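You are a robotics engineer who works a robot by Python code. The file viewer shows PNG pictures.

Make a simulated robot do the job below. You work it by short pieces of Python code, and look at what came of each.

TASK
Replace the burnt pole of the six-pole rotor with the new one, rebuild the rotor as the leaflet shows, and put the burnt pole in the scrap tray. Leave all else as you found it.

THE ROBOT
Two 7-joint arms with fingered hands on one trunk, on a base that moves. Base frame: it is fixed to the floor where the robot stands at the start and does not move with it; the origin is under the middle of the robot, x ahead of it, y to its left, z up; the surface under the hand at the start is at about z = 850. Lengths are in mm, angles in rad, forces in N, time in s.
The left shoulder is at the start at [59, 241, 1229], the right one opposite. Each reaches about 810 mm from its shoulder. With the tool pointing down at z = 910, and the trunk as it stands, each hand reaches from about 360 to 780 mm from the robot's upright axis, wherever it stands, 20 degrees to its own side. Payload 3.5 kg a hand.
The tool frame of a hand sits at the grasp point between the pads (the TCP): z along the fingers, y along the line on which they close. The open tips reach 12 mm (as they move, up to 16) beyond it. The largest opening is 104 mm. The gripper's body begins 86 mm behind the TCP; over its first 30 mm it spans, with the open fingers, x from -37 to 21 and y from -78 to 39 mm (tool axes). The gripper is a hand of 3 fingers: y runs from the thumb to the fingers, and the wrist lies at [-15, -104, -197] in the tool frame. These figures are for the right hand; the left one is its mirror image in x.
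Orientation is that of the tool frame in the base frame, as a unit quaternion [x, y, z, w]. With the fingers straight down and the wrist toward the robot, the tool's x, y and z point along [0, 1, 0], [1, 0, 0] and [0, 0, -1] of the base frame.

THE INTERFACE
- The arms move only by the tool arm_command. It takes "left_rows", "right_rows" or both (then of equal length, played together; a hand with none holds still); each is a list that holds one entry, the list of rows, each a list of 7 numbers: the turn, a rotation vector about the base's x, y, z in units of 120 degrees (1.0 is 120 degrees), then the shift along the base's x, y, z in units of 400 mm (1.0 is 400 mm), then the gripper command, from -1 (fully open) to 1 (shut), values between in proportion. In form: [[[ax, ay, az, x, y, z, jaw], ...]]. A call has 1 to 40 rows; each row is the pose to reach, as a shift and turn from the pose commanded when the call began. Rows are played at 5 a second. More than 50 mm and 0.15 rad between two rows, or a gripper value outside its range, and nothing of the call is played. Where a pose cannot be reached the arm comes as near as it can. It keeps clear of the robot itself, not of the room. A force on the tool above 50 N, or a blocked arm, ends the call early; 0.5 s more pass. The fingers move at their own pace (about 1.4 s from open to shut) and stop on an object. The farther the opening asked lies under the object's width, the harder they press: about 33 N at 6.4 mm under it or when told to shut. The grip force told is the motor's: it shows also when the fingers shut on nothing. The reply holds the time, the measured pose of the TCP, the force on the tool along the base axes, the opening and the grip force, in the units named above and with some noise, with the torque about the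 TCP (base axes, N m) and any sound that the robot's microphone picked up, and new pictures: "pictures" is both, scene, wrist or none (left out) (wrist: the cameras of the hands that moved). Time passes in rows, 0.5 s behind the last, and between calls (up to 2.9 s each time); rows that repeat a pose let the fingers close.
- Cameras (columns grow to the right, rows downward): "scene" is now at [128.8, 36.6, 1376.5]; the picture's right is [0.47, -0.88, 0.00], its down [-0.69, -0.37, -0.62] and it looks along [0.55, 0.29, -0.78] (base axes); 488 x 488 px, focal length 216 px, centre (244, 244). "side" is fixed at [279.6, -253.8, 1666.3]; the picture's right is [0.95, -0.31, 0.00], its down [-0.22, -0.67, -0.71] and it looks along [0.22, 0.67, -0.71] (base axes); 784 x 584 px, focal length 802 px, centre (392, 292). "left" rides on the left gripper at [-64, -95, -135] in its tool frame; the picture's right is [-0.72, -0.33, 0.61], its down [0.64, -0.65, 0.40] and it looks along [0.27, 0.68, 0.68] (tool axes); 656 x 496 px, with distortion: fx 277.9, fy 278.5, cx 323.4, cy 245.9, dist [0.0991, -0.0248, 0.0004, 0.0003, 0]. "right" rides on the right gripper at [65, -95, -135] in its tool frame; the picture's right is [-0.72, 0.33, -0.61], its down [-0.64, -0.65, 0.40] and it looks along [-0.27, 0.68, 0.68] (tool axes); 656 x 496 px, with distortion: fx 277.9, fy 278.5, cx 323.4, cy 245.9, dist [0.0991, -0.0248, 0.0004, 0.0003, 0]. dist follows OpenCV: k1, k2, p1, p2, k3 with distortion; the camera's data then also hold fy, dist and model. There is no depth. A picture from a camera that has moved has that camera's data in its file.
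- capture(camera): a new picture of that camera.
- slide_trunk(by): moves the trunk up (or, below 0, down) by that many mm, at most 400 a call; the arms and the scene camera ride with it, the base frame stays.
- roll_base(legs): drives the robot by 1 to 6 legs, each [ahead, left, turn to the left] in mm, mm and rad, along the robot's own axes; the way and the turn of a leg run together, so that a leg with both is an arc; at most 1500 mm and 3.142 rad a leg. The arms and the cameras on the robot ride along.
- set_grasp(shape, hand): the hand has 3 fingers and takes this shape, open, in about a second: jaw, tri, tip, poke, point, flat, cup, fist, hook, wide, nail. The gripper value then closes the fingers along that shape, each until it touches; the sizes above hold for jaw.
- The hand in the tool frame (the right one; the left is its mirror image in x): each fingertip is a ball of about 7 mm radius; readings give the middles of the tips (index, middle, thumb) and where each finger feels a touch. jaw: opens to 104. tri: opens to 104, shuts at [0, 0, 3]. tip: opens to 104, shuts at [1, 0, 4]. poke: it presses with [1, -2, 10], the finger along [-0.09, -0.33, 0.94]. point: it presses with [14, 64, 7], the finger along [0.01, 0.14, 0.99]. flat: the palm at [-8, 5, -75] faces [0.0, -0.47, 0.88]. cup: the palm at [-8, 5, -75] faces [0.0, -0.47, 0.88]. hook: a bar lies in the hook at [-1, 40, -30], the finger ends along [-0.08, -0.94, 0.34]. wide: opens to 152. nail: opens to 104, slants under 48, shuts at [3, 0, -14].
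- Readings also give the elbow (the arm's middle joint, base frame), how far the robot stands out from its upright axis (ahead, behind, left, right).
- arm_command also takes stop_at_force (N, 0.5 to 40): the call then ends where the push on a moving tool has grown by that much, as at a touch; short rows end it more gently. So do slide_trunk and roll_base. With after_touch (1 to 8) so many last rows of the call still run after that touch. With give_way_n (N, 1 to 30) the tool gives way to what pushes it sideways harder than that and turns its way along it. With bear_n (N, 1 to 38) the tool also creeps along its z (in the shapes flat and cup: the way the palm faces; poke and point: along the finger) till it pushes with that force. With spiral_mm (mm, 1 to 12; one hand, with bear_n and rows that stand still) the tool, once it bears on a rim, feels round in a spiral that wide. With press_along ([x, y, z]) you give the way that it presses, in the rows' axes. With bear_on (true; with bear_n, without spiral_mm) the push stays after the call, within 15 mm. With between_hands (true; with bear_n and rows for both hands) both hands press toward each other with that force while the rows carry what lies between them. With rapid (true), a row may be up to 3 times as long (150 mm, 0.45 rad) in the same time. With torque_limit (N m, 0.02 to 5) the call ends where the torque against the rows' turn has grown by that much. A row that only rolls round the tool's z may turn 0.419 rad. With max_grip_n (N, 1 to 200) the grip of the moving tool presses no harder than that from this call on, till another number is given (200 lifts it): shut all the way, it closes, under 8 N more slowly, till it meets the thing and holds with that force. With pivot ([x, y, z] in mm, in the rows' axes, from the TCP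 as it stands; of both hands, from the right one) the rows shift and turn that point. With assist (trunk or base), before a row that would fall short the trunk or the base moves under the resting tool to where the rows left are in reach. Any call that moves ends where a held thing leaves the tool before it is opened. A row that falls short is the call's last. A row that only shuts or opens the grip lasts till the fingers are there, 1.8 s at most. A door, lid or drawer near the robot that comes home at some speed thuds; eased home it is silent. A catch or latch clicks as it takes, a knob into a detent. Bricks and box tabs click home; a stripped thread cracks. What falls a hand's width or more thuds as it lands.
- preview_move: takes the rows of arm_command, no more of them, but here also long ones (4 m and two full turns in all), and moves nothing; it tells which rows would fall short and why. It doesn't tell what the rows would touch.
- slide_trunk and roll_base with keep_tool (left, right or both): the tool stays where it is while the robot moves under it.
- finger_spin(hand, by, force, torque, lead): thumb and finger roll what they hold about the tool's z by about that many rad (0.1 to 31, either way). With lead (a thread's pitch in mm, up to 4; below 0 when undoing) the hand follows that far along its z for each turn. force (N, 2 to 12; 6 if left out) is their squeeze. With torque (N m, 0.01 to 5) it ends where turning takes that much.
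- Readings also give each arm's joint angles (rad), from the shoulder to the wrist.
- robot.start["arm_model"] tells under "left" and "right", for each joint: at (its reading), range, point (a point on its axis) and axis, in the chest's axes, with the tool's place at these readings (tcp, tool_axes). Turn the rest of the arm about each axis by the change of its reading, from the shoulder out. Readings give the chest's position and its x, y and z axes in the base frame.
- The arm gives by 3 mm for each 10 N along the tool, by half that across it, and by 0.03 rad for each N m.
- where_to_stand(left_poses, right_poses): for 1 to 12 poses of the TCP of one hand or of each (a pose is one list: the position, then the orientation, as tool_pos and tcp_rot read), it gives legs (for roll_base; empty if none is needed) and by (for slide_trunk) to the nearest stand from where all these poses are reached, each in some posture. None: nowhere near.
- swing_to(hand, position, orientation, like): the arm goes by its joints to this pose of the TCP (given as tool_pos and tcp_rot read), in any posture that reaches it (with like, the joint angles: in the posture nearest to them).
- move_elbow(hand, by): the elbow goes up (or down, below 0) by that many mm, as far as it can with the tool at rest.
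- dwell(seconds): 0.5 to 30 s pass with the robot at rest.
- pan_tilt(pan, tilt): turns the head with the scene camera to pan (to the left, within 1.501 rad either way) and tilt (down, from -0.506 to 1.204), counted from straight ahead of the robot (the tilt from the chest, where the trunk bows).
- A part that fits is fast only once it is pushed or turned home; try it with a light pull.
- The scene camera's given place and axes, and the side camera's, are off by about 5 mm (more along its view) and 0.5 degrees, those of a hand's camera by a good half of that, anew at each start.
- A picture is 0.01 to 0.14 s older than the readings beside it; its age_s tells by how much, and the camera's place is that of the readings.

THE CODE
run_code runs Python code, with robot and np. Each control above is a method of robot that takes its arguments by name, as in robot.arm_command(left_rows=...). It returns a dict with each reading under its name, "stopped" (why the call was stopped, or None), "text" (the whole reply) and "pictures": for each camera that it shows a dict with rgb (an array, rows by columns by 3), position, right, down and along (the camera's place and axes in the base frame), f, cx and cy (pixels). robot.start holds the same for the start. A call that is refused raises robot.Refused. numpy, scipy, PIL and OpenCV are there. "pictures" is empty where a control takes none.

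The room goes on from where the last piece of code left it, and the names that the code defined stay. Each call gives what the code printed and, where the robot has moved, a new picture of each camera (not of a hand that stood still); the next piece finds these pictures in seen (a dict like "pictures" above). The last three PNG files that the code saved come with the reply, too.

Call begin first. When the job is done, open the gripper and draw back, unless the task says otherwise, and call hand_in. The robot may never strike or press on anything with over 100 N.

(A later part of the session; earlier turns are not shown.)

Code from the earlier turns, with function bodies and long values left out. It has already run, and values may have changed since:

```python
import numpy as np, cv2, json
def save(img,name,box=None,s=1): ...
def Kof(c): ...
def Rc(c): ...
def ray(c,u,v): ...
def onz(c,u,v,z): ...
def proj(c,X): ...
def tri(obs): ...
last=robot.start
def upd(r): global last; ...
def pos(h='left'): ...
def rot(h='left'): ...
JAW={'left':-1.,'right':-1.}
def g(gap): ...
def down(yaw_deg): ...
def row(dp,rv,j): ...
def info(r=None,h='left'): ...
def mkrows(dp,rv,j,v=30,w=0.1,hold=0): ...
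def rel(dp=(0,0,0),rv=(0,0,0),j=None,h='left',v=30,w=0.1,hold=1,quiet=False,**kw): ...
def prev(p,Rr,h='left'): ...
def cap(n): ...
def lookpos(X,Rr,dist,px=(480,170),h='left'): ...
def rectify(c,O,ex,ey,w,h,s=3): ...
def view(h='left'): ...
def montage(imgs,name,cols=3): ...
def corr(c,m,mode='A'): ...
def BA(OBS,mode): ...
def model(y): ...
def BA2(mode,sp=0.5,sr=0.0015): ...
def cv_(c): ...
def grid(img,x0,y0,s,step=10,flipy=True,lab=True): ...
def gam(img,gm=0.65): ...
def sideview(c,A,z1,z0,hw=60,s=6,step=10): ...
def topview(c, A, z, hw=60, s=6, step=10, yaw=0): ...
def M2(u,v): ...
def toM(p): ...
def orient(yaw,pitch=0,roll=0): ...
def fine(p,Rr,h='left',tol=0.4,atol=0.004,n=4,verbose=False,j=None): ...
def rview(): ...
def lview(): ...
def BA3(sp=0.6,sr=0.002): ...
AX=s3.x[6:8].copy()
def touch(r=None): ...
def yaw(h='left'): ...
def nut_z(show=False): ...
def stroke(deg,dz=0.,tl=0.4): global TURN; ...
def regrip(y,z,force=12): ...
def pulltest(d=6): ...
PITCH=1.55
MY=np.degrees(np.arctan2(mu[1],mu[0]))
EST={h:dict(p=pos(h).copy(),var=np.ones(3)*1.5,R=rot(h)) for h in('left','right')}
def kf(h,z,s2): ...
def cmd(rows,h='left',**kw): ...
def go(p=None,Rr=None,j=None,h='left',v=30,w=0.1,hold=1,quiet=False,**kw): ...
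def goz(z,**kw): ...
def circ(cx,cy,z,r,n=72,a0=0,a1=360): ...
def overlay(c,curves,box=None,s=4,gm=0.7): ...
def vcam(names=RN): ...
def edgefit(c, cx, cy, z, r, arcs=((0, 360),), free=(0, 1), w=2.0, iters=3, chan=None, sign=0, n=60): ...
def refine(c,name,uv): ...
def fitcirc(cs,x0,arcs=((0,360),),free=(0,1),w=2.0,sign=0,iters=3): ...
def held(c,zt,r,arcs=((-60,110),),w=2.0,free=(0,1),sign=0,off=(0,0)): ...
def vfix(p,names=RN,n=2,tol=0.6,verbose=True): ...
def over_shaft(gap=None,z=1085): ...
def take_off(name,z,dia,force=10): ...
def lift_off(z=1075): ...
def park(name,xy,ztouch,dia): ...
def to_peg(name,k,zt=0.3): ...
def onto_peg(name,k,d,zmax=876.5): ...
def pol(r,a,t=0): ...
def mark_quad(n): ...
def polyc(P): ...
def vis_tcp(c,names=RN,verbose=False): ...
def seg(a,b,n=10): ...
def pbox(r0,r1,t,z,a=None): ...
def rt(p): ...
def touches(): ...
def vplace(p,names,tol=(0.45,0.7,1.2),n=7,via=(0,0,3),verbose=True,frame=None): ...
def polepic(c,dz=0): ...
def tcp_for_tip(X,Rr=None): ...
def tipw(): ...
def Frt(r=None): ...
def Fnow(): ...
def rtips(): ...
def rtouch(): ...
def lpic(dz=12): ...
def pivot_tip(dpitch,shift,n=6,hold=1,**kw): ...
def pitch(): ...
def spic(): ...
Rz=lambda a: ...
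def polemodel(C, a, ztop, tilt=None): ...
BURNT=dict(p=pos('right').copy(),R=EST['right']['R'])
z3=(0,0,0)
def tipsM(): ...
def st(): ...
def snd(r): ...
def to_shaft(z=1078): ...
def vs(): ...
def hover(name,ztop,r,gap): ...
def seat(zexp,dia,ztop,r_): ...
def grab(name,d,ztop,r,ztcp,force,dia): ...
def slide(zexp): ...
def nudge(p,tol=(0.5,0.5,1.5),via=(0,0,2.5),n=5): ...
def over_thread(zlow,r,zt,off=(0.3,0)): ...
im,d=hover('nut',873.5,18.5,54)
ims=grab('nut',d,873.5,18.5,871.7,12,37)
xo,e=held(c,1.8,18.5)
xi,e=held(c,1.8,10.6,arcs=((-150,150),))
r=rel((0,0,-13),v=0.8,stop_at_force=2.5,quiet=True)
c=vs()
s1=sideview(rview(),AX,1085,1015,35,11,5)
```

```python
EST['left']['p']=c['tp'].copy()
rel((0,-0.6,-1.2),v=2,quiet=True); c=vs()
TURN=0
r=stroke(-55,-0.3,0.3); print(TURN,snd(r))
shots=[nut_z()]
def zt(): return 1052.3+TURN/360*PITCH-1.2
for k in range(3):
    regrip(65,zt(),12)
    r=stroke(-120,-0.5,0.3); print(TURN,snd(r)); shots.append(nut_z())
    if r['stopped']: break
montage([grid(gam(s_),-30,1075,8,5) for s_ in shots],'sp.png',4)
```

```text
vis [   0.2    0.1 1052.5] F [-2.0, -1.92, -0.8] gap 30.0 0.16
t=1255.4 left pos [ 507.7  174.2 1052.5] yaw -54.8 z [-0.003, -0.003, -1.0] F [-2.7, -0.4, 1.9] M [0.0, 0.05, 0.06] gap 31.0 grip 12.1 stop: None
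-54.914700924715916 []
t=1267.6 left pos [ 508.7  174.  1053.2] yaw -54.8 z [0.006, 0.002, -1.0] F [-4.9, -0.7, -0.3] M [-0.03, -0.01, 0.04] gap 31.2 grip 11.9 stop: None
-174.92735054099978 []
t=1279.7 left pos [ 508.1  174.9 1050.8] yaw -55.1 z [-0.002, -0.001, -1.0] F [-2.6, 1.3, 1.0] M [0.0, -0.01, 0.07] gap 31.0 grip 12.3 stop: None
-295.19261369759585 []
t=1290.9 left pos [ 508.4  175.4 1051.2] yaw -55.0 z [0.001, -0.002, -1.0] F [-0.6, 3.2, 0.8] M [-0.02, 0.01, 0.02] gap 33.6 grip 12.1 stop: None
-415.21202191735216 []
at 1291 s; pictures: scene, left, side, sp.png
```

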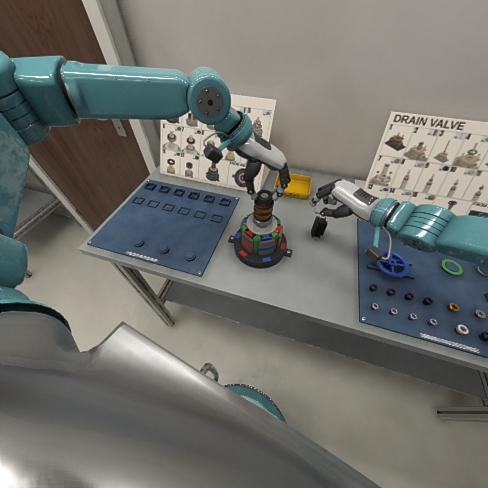

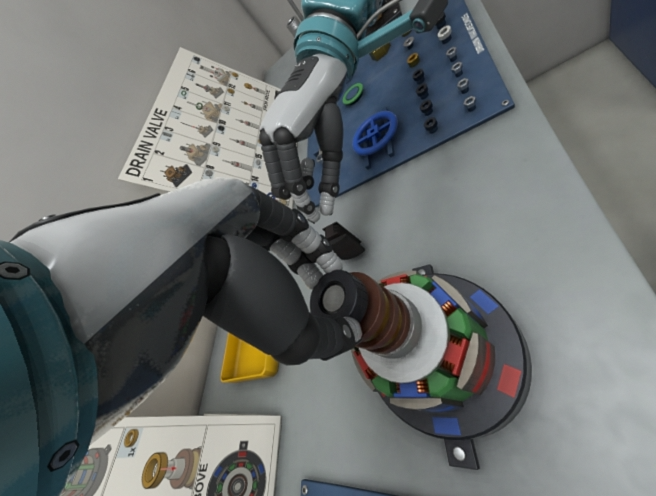

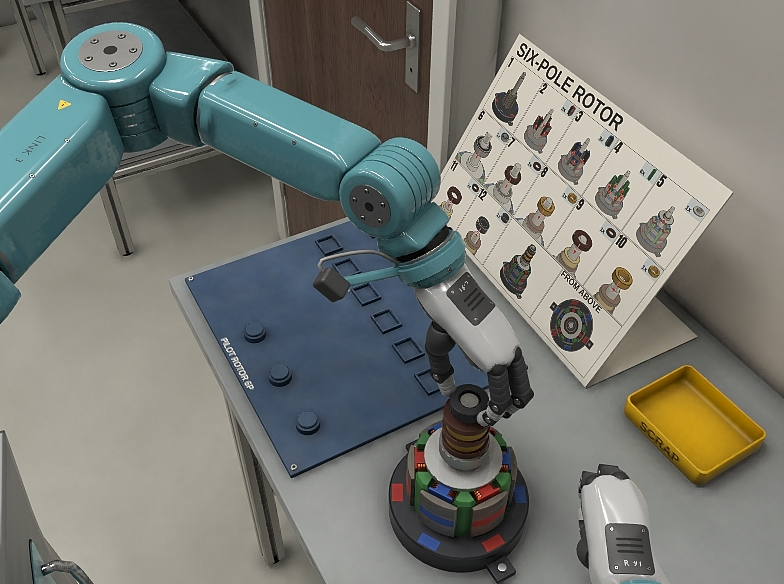

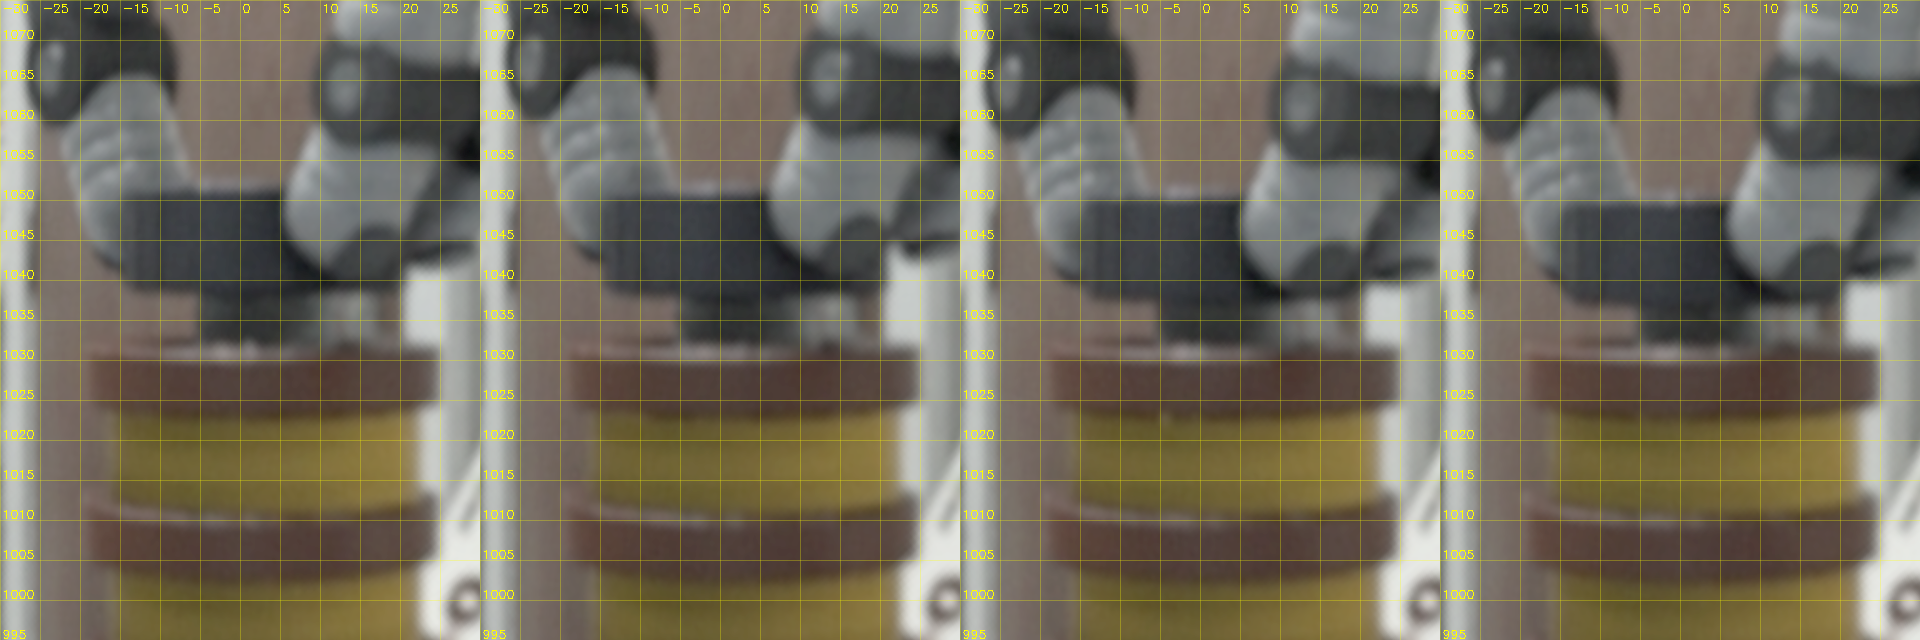

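```python
shots=[]
def zt(): return max(1052.3+TURN/360*PITCH-1.2,1045)
for k in range(7):
    regrip(65,zt(),14)
    r=stroke(-120,-0.5,0.3); print(TURN,snd(r)); shots.append(nut_z())
    if r['stopped']: break
montage([grid(gam(s_),-30,1075,8,5)[100:480] for s_ in shots],'sp.png',4)
```

```text
t=1302.2 left pos [ 508.   174.3 1049.5] yaw -54.8 z [0.006, -0.0, -1.0] F [-6.7, 0.2, 2.4] M [0.02, 0.03, 0.03] gap 31.2 grip 13.8 stop: None
-534.9762224805457 []
t=1314.3 left pos [ 508.8  174.7 1049.5] yaw -55.0 z [0.0, 0.0, -1.0] F [-3.4, 3.1, -0.8] M [0.01, -0.03, 0.07] gap 30.7 grip 14.2 stop: None
-654.9957119483842 []
t=1325.1 left pos [ 507.1  176.  1049.7] yaw -54.7 z [0.002, -0.006, -1.0] F [0.5, 0.1, 1.5] M [-0.02, -0.01, 0.06] gap 31.3 grip 14.1 stop: None
-774.7620571951076 []
t=1336.3 left pos [ 508.4  174.6 1049. ] yaw -55.1 z [0.007, -0.002, -1.0] F [-3.8, -0.6, -0.4] M [0.04, 0.07, 0.04] gap 30.6 grip 14.2 stop: None
-894.7795247675513 []
t=1348.0 left pos [ 507.4  175.7 1047.6] yaw -54.8 z [-0.003, 0.003, -1.0] F [-4.8, -1.2, 0.0] M [0.01, 0.0, 0.06] gap 32.3 grip 14.2 stop: None
-1014.7918935210315 []
t=1359.4 left pos [ 508.9  175.3 1047.1] yaw -55.0 z [0.004, 0.001, -1.0] F [-0.7, 0.7, 0.7] M [0.05, 0.04, 0.05] gap 30.5 grip 13.2 stop: None
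-1134.9481883204294 []
t=1370.3 left pos [ 509.4  175.4 1048.8] yaw -55.0 z [0.003, -0.003, -1.0] F [-3.7, -1.1, 1.3] M [0.02, 0.0, 0.02] gap 32.3 grip 13.7 stop: None
-1254.8557356417214 []
at 1370 s; pictures: scene, side, sp.png
```

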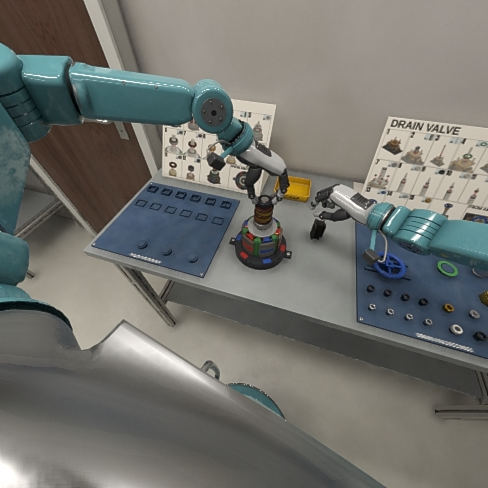

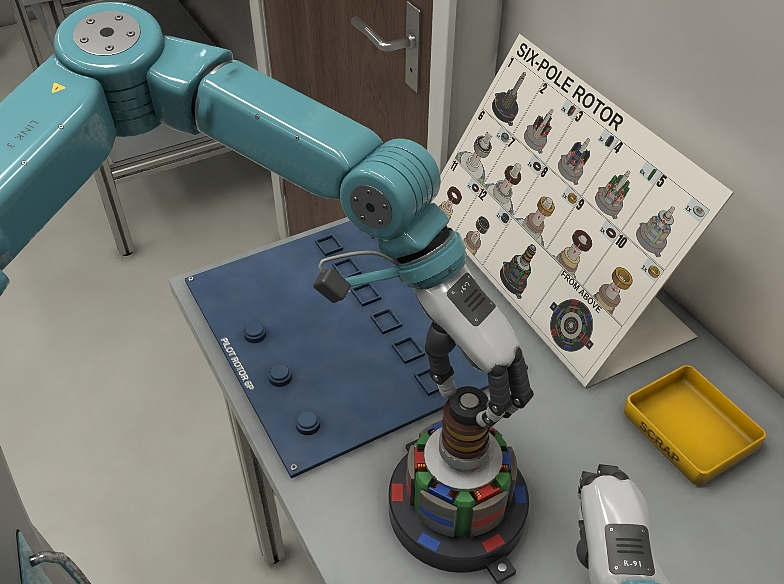

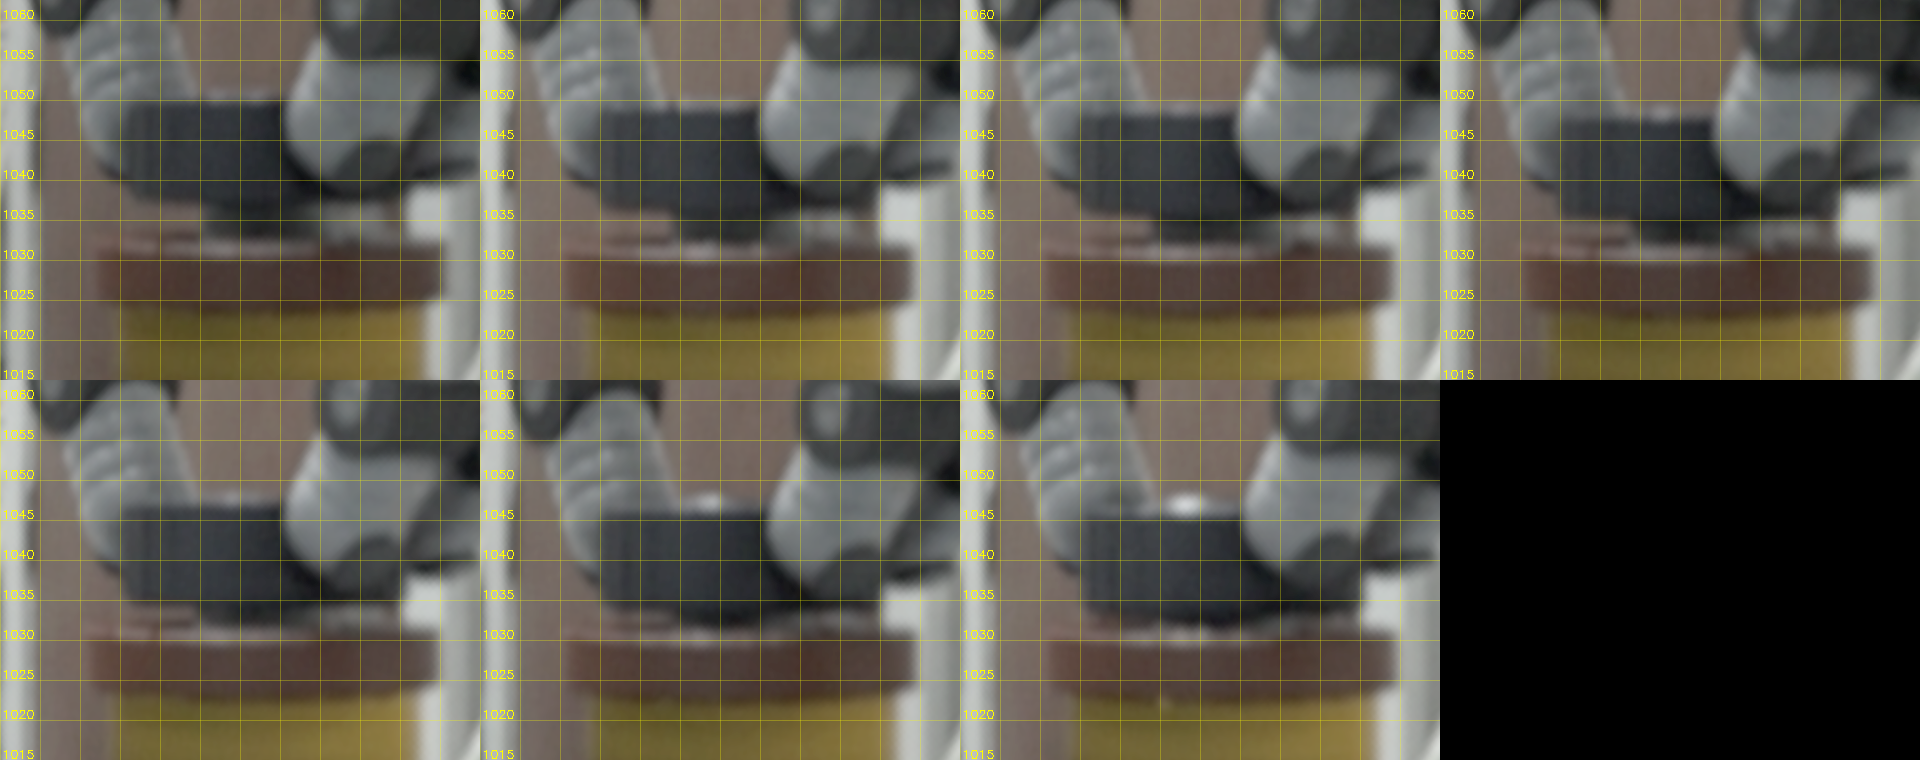

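```python
def stroke2(deg,dz,tl,w=0.07):
    global TURN
    y0=yaw(); r=rel((0,0,dz),(0,0,np.radians(deg)),w=w,hold=1,torque_limit=tl,quiet=True); TURN+=yaw()-y0
    info(r); return r
shots=[]
for k in range(4):
    regrip(65,1045,22)
    r=stroke2(-120,-0.3,0.25); print(TURN,snd(r)); shots.append(nut_z())
    if r['stopped'] or abs(r['left_moment'][2])>0.15: break
touch()
montage([grid(gam(s_),-30,1075,8,5)[100:480] for s_ in shots],'sp.png',4)
```

```text
t=1384.4 left pos [ 507.8  176.5 1046.3] yaw -55.0 z [0.003, -0.003, -1.0] F [2.7, 0.7, 0.0] M [-0.01, -0.01, 0.04] gap 30.0 grip 21.9 stop: None
-1374.6514162104497 []
t=1396.1 left pos [ 508.8  176.4 1046.4] yaw -9.8 z [0.0, 0.003, -1.0] F [-1.1, 0.7, 0.0] M [0.01, 0.01, 0.24] gap 29.1 grip 22.3 stop: stopped in row 20 (left hand): the torque grew by the amount asked; the commanded pose is now the measured one
-1449.2861094677908 []
   tips [[-8.5, 22.1, 4.4], [8.3, 20.4, 3.6], [-2.3, -23.2, 2.1]] touch [[-8.5, 18.1, 3.3], [6.8, 16.8, 2.6], [-1.2, -18.6, 2.9]] meanF None []
at 1396 s; pictures: scene, left, side, sp.png
```

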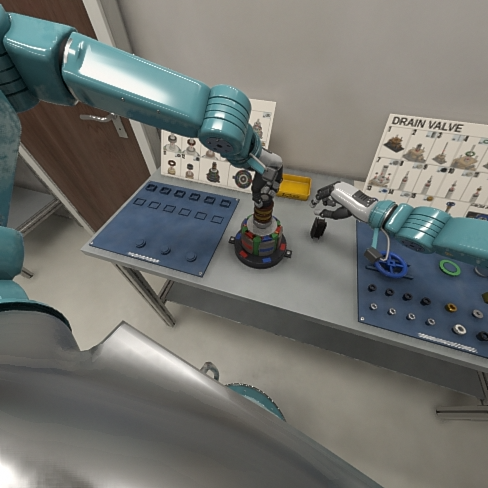

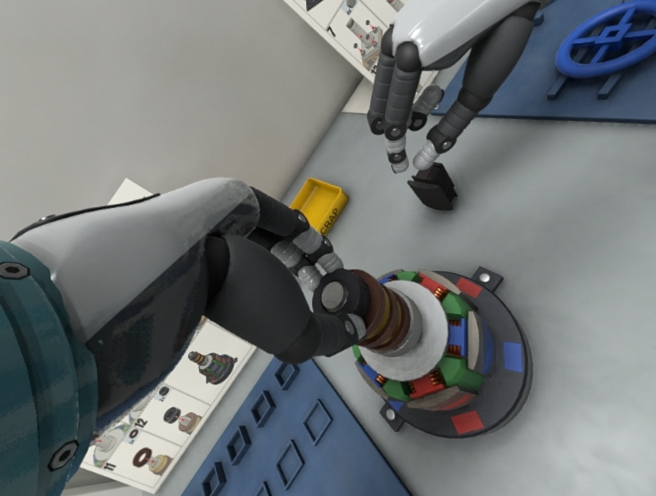

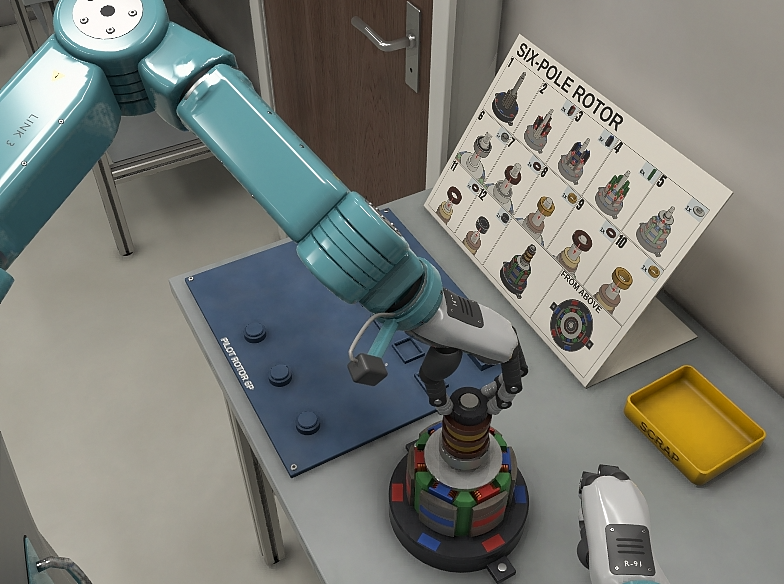

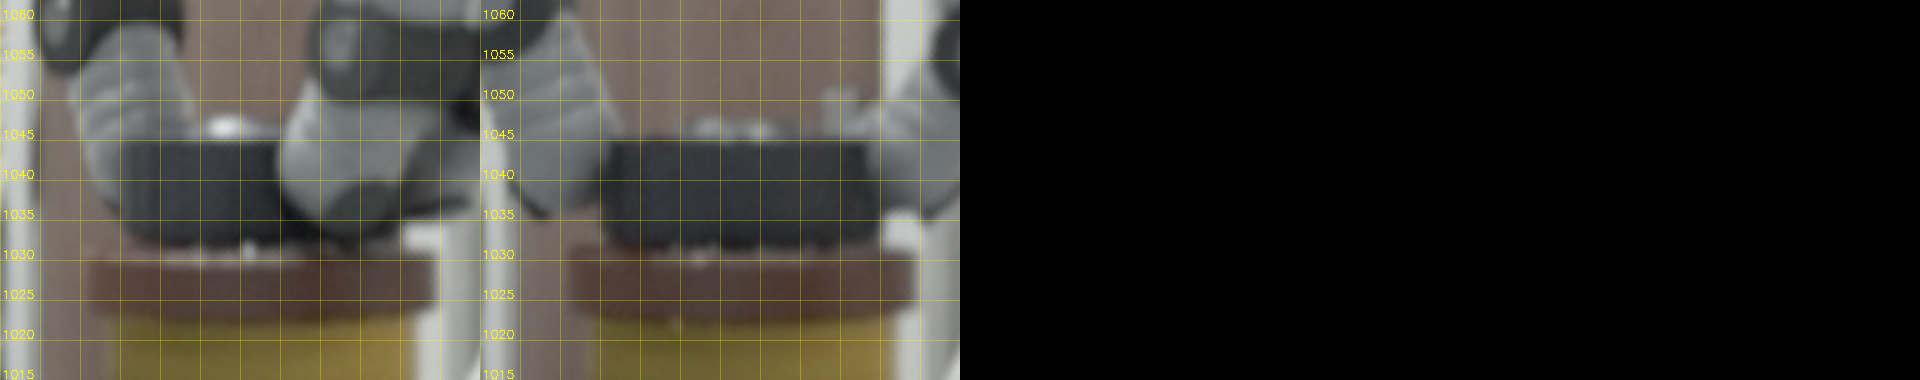

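```python
regrip(35,1044,33); touch()
log=[]
for k in range(14):
    y0=yaw(); r=rel((0,0,0),(0,0,np.radians(-4)),w=0.035,hold=2,quiet=True); TURN+=yaw()-y0
    log.append((round(yaw(),1),r['left_moment'][2],r['left_force'],r['left_finger_gap'],snd(r))); print(log[-1])
    if r['left_moment'][2]>0.6 or r['stopped']: break
touch(); save(grid(gam(nut_z()),-30,1075,8,5),'sp.png')
```

```text
tips [[-8.1, 20.3, 4.1], [9.5, 22.4, 3.9], [-0.3, -22.8, 3.9]] touch [[-5.8, 17.8, 3.9], [9.0, 18.2, 4.0], [1.5, -19.3, 2.6]] meanF [-0.44, -0.96, 0.16] []
(np.float64(30.9), 0.09, [-0.3, -0.7, 0.0], 25.0, [])
(np.float64(26.9), 0.14, [-0.9, -0.1, -0.3], 25.2, [])
(np.float64(23.3), 0.33, [-4.1, 0.1, 0.1], 25.2, [])
(np.float64(19.3), 0.38, [-2.6, -1.1, -0.7], 25.2, [])
(np.float64(15.4), 0.46, [-2.4, 0.1, 0.4], 25.2, [])
(np.float64(11.6), 0.62, [-2.7, 1.4, -0.2], 25.2, [])
   tips [[-8.7, 21.0, 4.0], [10.1, 19.7, 3.0], [-2.6, -23.4, 2.5]] touch [[-7.0, 17.9, 4.1], [8.1, 15.9, 4.2], [-0.9, -19.1, 2.8]] meanF [-2.72, 1.11, 0.03] []
at 1408 s; pictures: scene, left, side, sp.png
```

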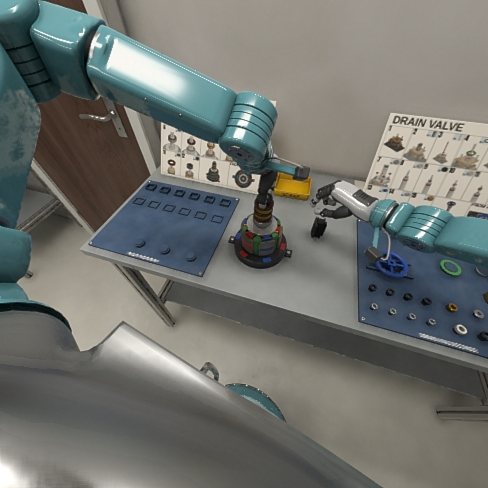

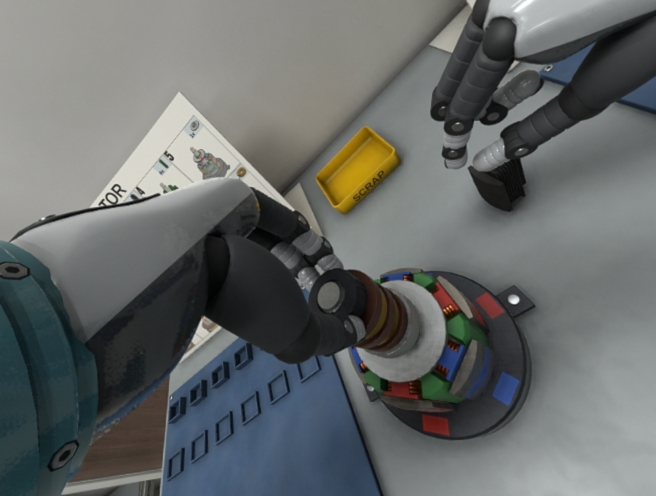

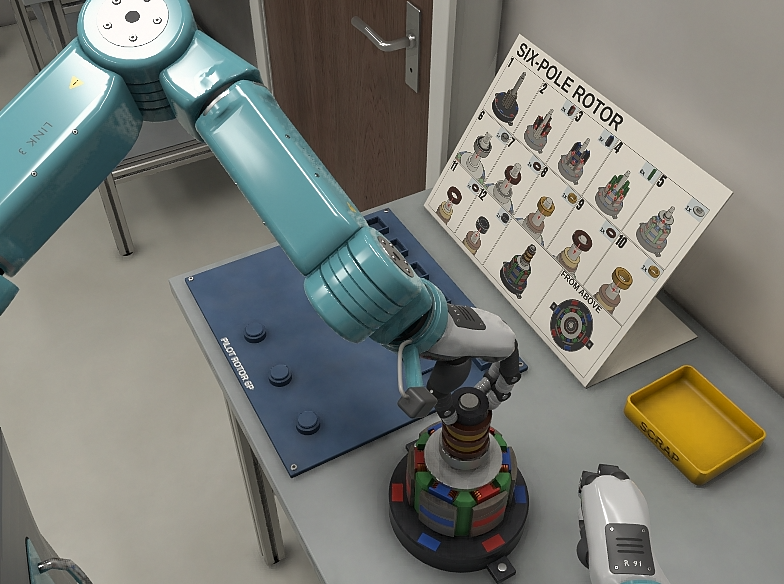

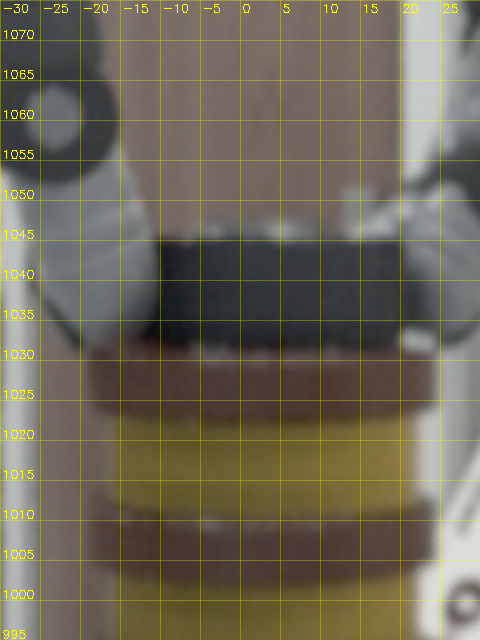

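```python
r=rel((0,0,0),(0,0,np.radians(-3.5)),w=0.035,hold=3,quiet=True); print(yaw(),r['left_moment'],snd(r))
for k in range(8):
    r=rel((0,0,0),(0,0,np.radians(3.5)),w=0.035,hold=2,quiet=True); print(round(yaw(),1),r['left_moment'][2])
    if r['left_moment'][2]<0.15: break
z0=vis_tcp(lview())[0][2]
r=rel((0,0,5),v=0.8,hold=2,stop_at_force=5,quiet=True); print(r['stopped'],r['left_force'],vis_tcp(lview())[0][2]-z0)
rel(j=g(54),hold=3,quiet=True)
EST['left']['p']=pos().copy()
rel((0,0,35),v=6,stop_at_force=3)
go(np.r_[AX,1090],down(0),v=15)
c=vcam()
montage([sideview(rview(),AX,1060,930,60,6),overlay(c,[circ(*AX,1045.3,18.5,36),circ(*AX,1031,23.3,36)],box=(320,250,470,400),s=5)],'sp.png',2)
```

```text
8.436922310029667 [0.04, -0.02, 0.7] []
11.6 0.57
14.8 0.48
18.3 0.42
21.3 0.2
24.7 -0.12
stopped in row 7 (left hand): the force on the tool changed by as much as was asked; the commanded pose now lies on the row's line, as far along as the tool got [-1.6, 0.3, -0.3] 0.7463909730554406
t=1420.1 left pos [ 509.9  175.3 1079.7] yaw 24.5 z [0.001, 0.002, -1.0] F [0.4, 0.7, -0.7] M [-0.03, -0.01, 0.01] gap 54.5 grip 0.1 stop: None
t=1421.6 left pos [ 506.9  174.4 1089.1] yaw -0.2 z [0.001, -0.004, -1.0] F [-0.7, 0.3, 0.6] M [-0.03, -0.04, 0.03] gap 54.5 grip 0.0 stop: None
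at 1422 s; pictures: scene, left, side, sp.png
```

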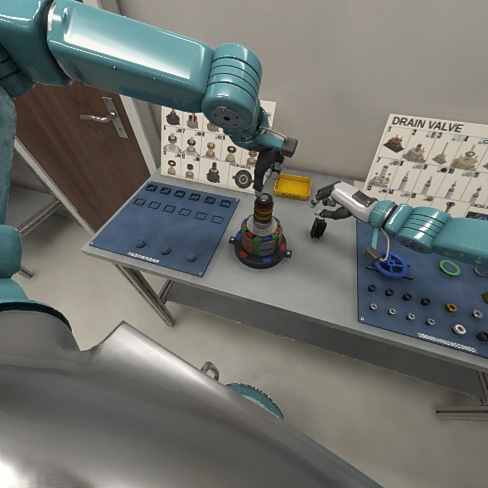

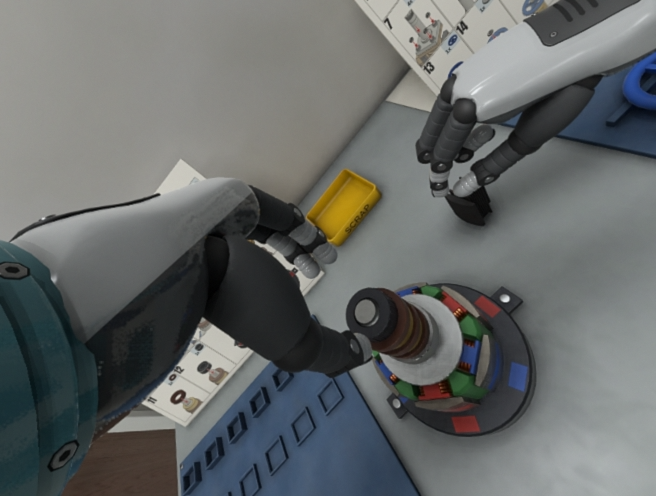

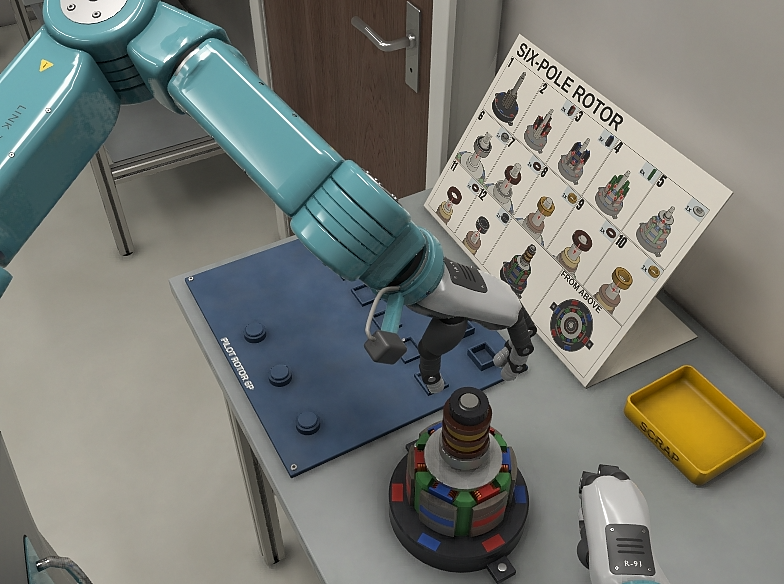

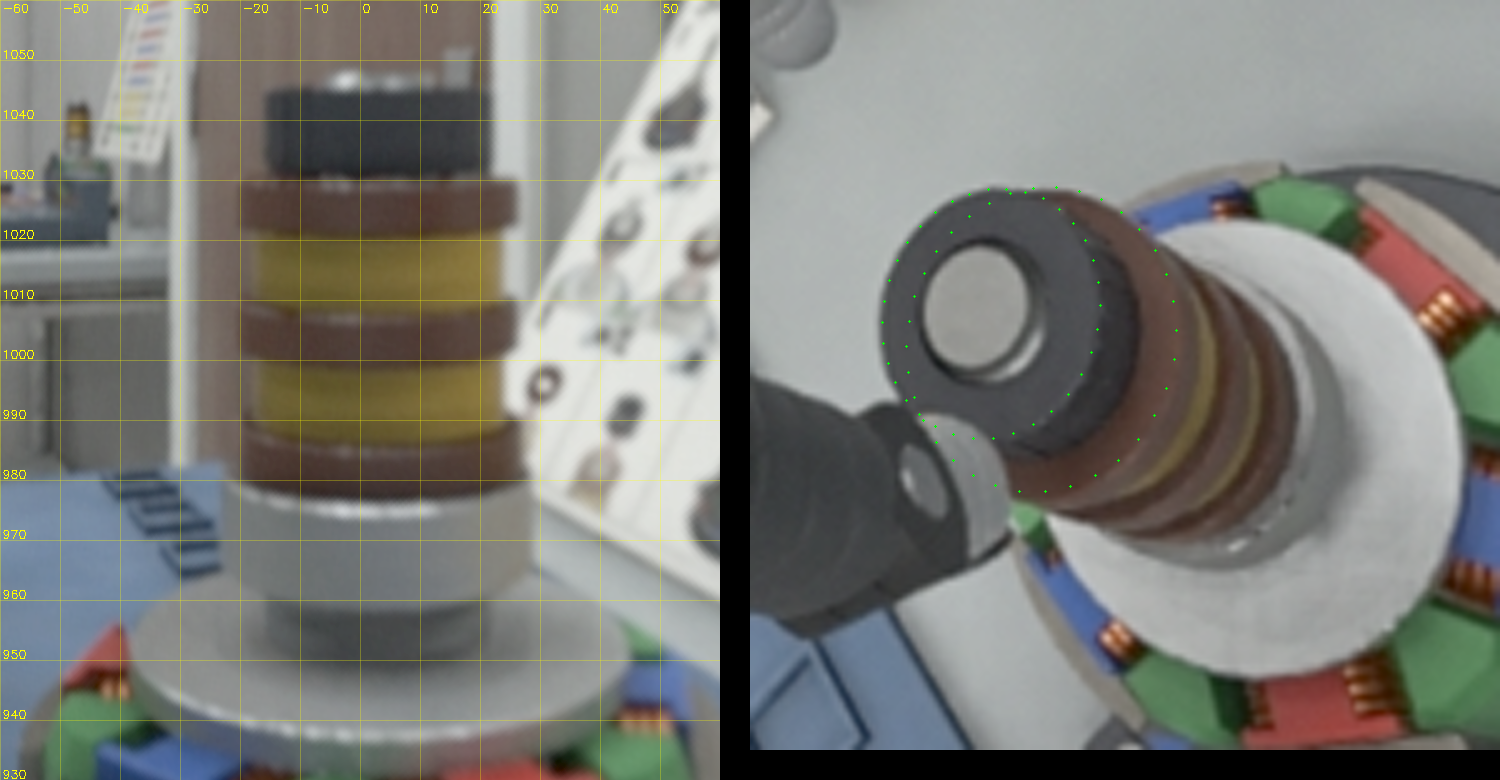

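```python
go(np.r_[AX,1062],down(30),j=g(52),v=10,quiet=True)
regrip(30,1045,33); touch()
for k in range(9):
    r=rel((0,0,0),(0,0,np.radians(-3.5)),w=0.035,hold=2,quiet=True); print(round(yaw(),1),r['left_moment'][2],snd(r))
    if r['left_moment'][2]>0.58 or r['stopped']: break
r=rel((0,0,0),(0,0,np.radians(5)),w=0.035,hold=2,quiet=True); print(round(yaw(),1),r['left_moment'][2])
rel(j=g(54),hold=3,quiet=True)
rel((0,0,40),v=6,stop_at_force=3)
c=vcam(); save(sideview(rview(),AX,1060,930,60,6),'sp.png')
go(np.r_[M2(100,60),1085],down(MY),v=20)
```

```text
tips [[-9.9, 20.2, 4.3], [9.1, 20.9, 4.5], [-0.5, -22.5, 2.8]] touch [[-8.8, 17.4, 4.1], [7.3, 18.2, 4.7], [-0.6, -18.9, 2.2]] meanF [-0.28, 0.66, 0.12] []
26.8 0.24 []
23.3 0.23 []
20.5 0.47 []
16.8 0.5 []
13.6 0.59 []
18.1 0.36
t=1439.8 left pos [ 508.5  173.9 1088.1] yaw 17.4 z [0.001, 0.004, -1.0] F [-0.1, 0.3, 0.3] M [-0.03, 0.01, 0.0] gap 53.6 grip 0.1 stop: None
t=1442.4 left pos [ 434.6  356.2 1088.2] yaw 10.7 z [0.003, 0.0, -1.0] F [0.5, 0.1, -0.2] M [0.0, -0.01, 0.03] gap 53.6 grip 0.0 stop: None
at 1442 s; pictures: scene, left, side, sp.png
```

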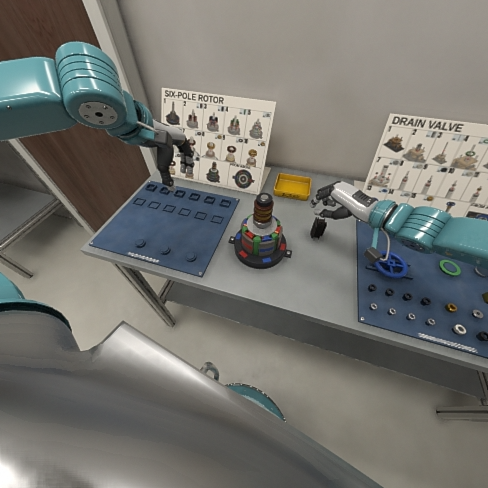

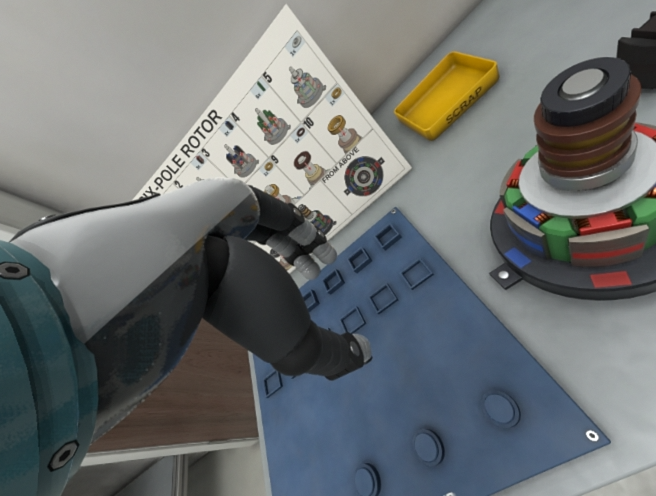

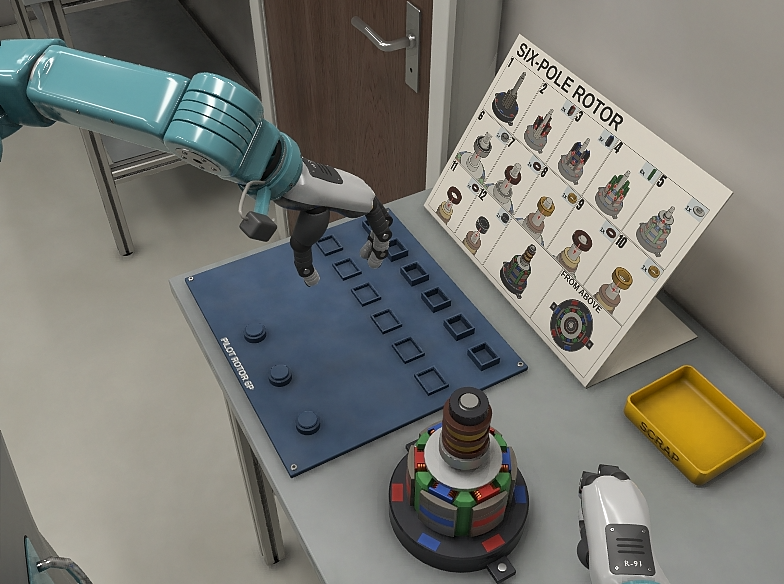

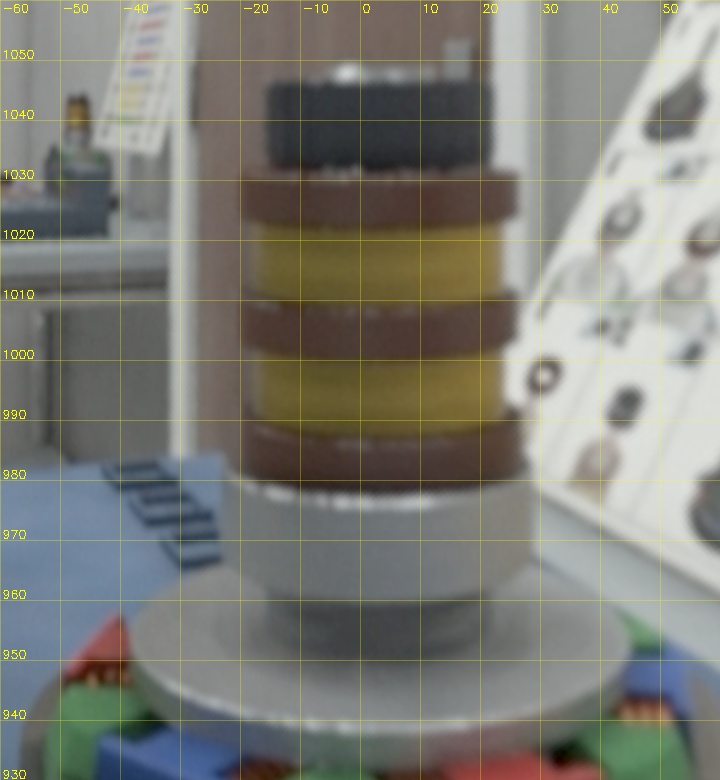

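```python
c=vcam(('blueL','redB','lugL','mNR','mFR')); print(c['err'])
cs=robot.capture(camera='side')['pictures']['side']
save(c,'a.png',box=(380,40,520,150),s=7); save(cs,'b.png',box=(610,350,780,500),s=6)
print(last['stands out'],last['robot x, y, heading'],last['chest position'],last['chest axes'],last['trunk travel left (down, up)'])
q=lambda Rr:[float(x) for x in Rr.as_quat()]
for yw in (15,30,45):
    Rr=Rz(yw-14.7)*BURNT['R']
    print(yw,robot.where_to_stand(right_poses=[[820,190,918]+q(Rr),[820,190,990]+q(Rr)])['text'])
print(robot.where_to_stand(left_poses=[[820,190,918]+q(down(0)),[820,190,990]+q(down(0))])['text'])
```

```text
0.19954773237804235
[610.0, 240.0, 603.0, 396.0] [3.6, 2.8, 0.002] [40.0, 0.3, 1229.3] [[0.994, 0.0, -0.1095], [0.0001, 1.0, 0.0002], [0.1095, -0.0002, 0.994]] [-324.0, 430.0]
15 legs: [[225.0, 150.0, 0.0], [0.0, 0.0, 0.262]]
by: 0.0
30 legs: [[225.0, 225.0, 0.0]]
by: 0.0
45 legs: [[150.0, 150.0, 0.0], [0.0, 0.0, 0.262]]
by: -100.0
legs: [[225.0, 0.0, 0.0]]
by: 0.0
at 1442 s; pictures: scene, side, a.png, b.png
```

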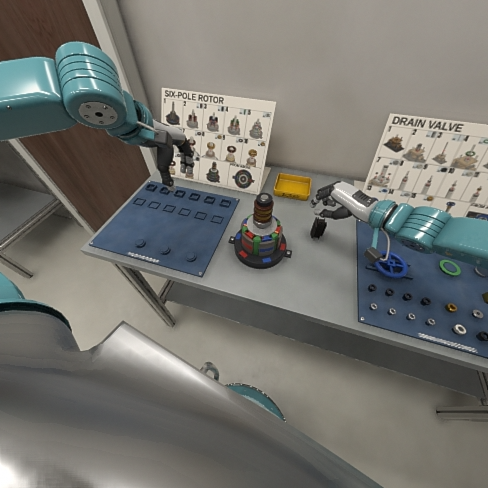

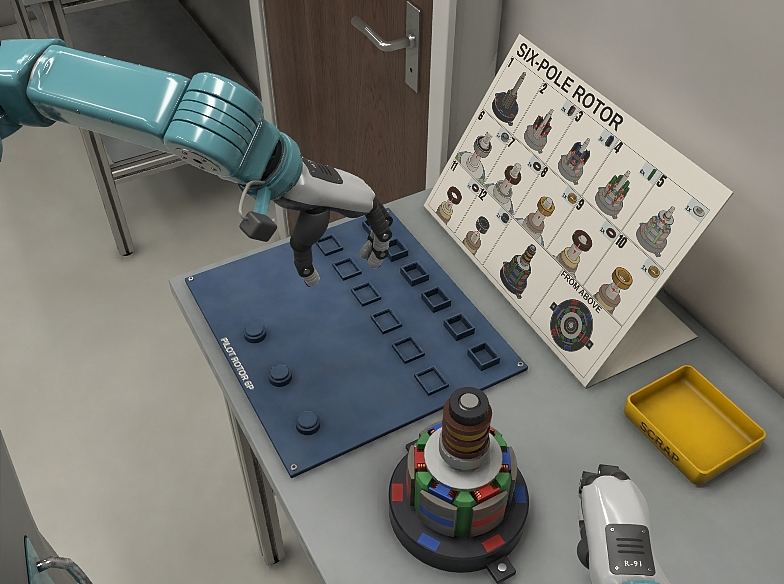

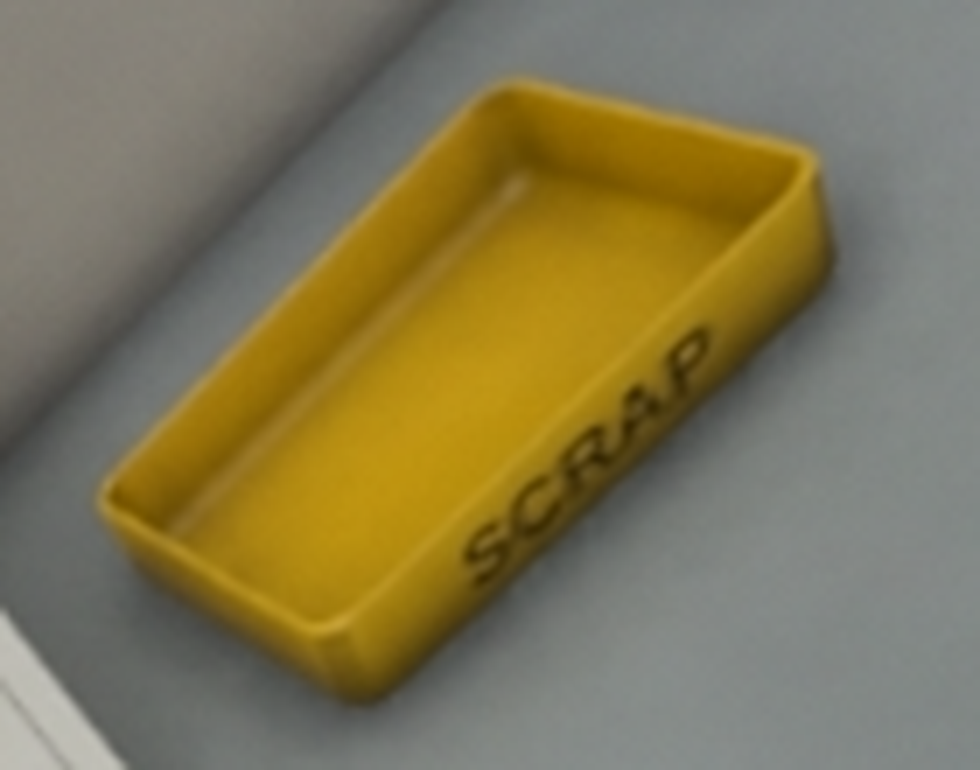

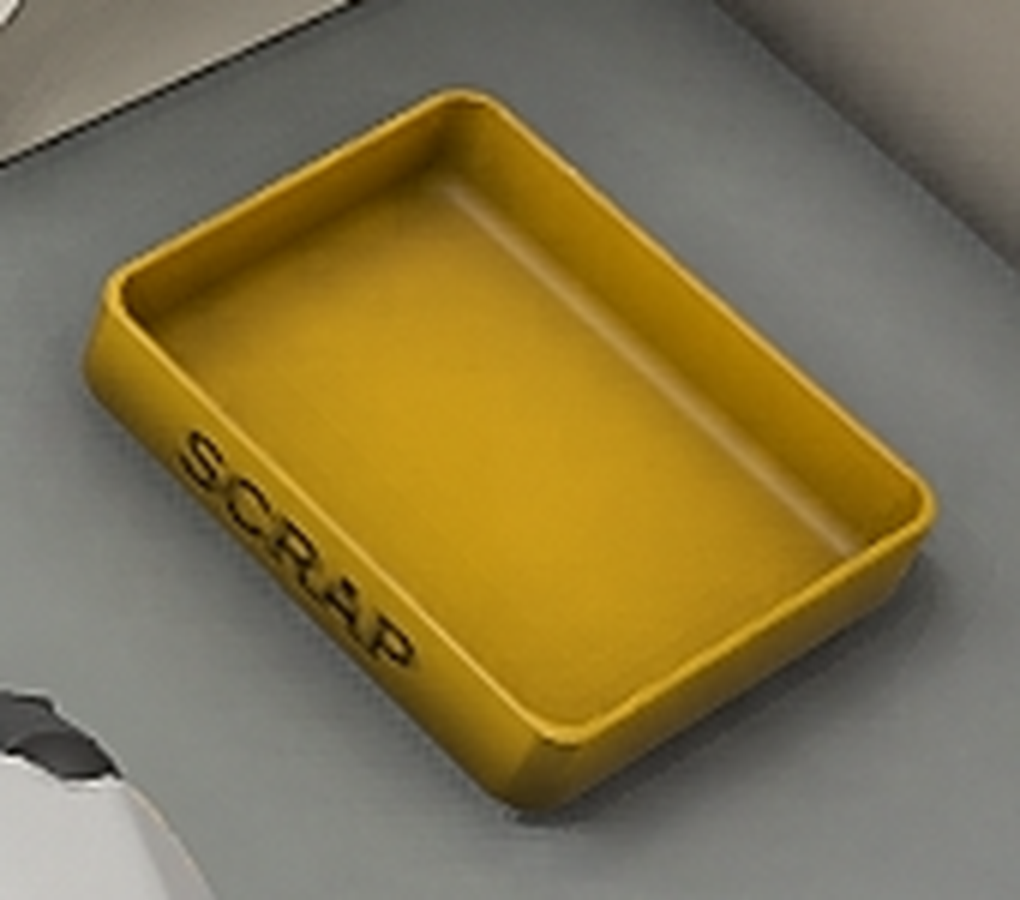

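```python
L=[(325,630),(815,160),(515,80),(103,500)]; S=[(110,290),(560,740),(932,510),(462,92)]
TR=[]
for l,s_ in zip(L,S):
    X,e=tri([(c,380+l[0]/7-.5,40+l[1]/7-.5),(cs,610+s_[0]/6-.5,350+s_[1]/6-.5)]); TR.append(X); print(X,e)
TR=np.array(TR); TC=TR.mean(0); print(TC,np.linalg.norm(TR[0]-TR[1]),np.linalg.norm(TR[1]-TR[2]))
def emu(p,Rr,bx,by,th):
    Q=Rz(-th); return Q.apply(np.array(p)-[bx,by,0]),Q*Rr
for bx,by,th in[(70,15,25),(90,20,25),(90,20,30),(80,80,25),(70,100,20)]:
    for yw in(30,45):
        p_,R_=emu([TC[0]-5,TC[1]-20,916],Rz(yw-14.7)*BURNT['R'],bx,by,th)
        print(bx,by,th,yw,prev(p_,R_,'right').split('\n')[0][:230])
```

```text
[744.9  230.4  885.58] [6.1, 6.1]
[772.66 110.84 884.12] [6.2, 6.2]
[868.17 131.12 886.08] [4.6, 4.6]
[839.93 252.17 887.44] [5.6, 5.6]
[806.41 181.13 885.8 ] 122.75245024238971 97.66875415518605
70 15 25 30 every row is in reach
70 15 25 45 every row is in reach
90 20 25 30 every row is in reach
90 20 25 45 every row is in reach
90 20 30 30 every row is in reach
90 20 30 45 every row is in reach
80 80 25 30 every row is in reach
80 80 25 45 every row is in reach
70 100 20 30 every row is in reach
70 100 20 45 every row is in reach
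at 1442 s; pictures: scene, side
```

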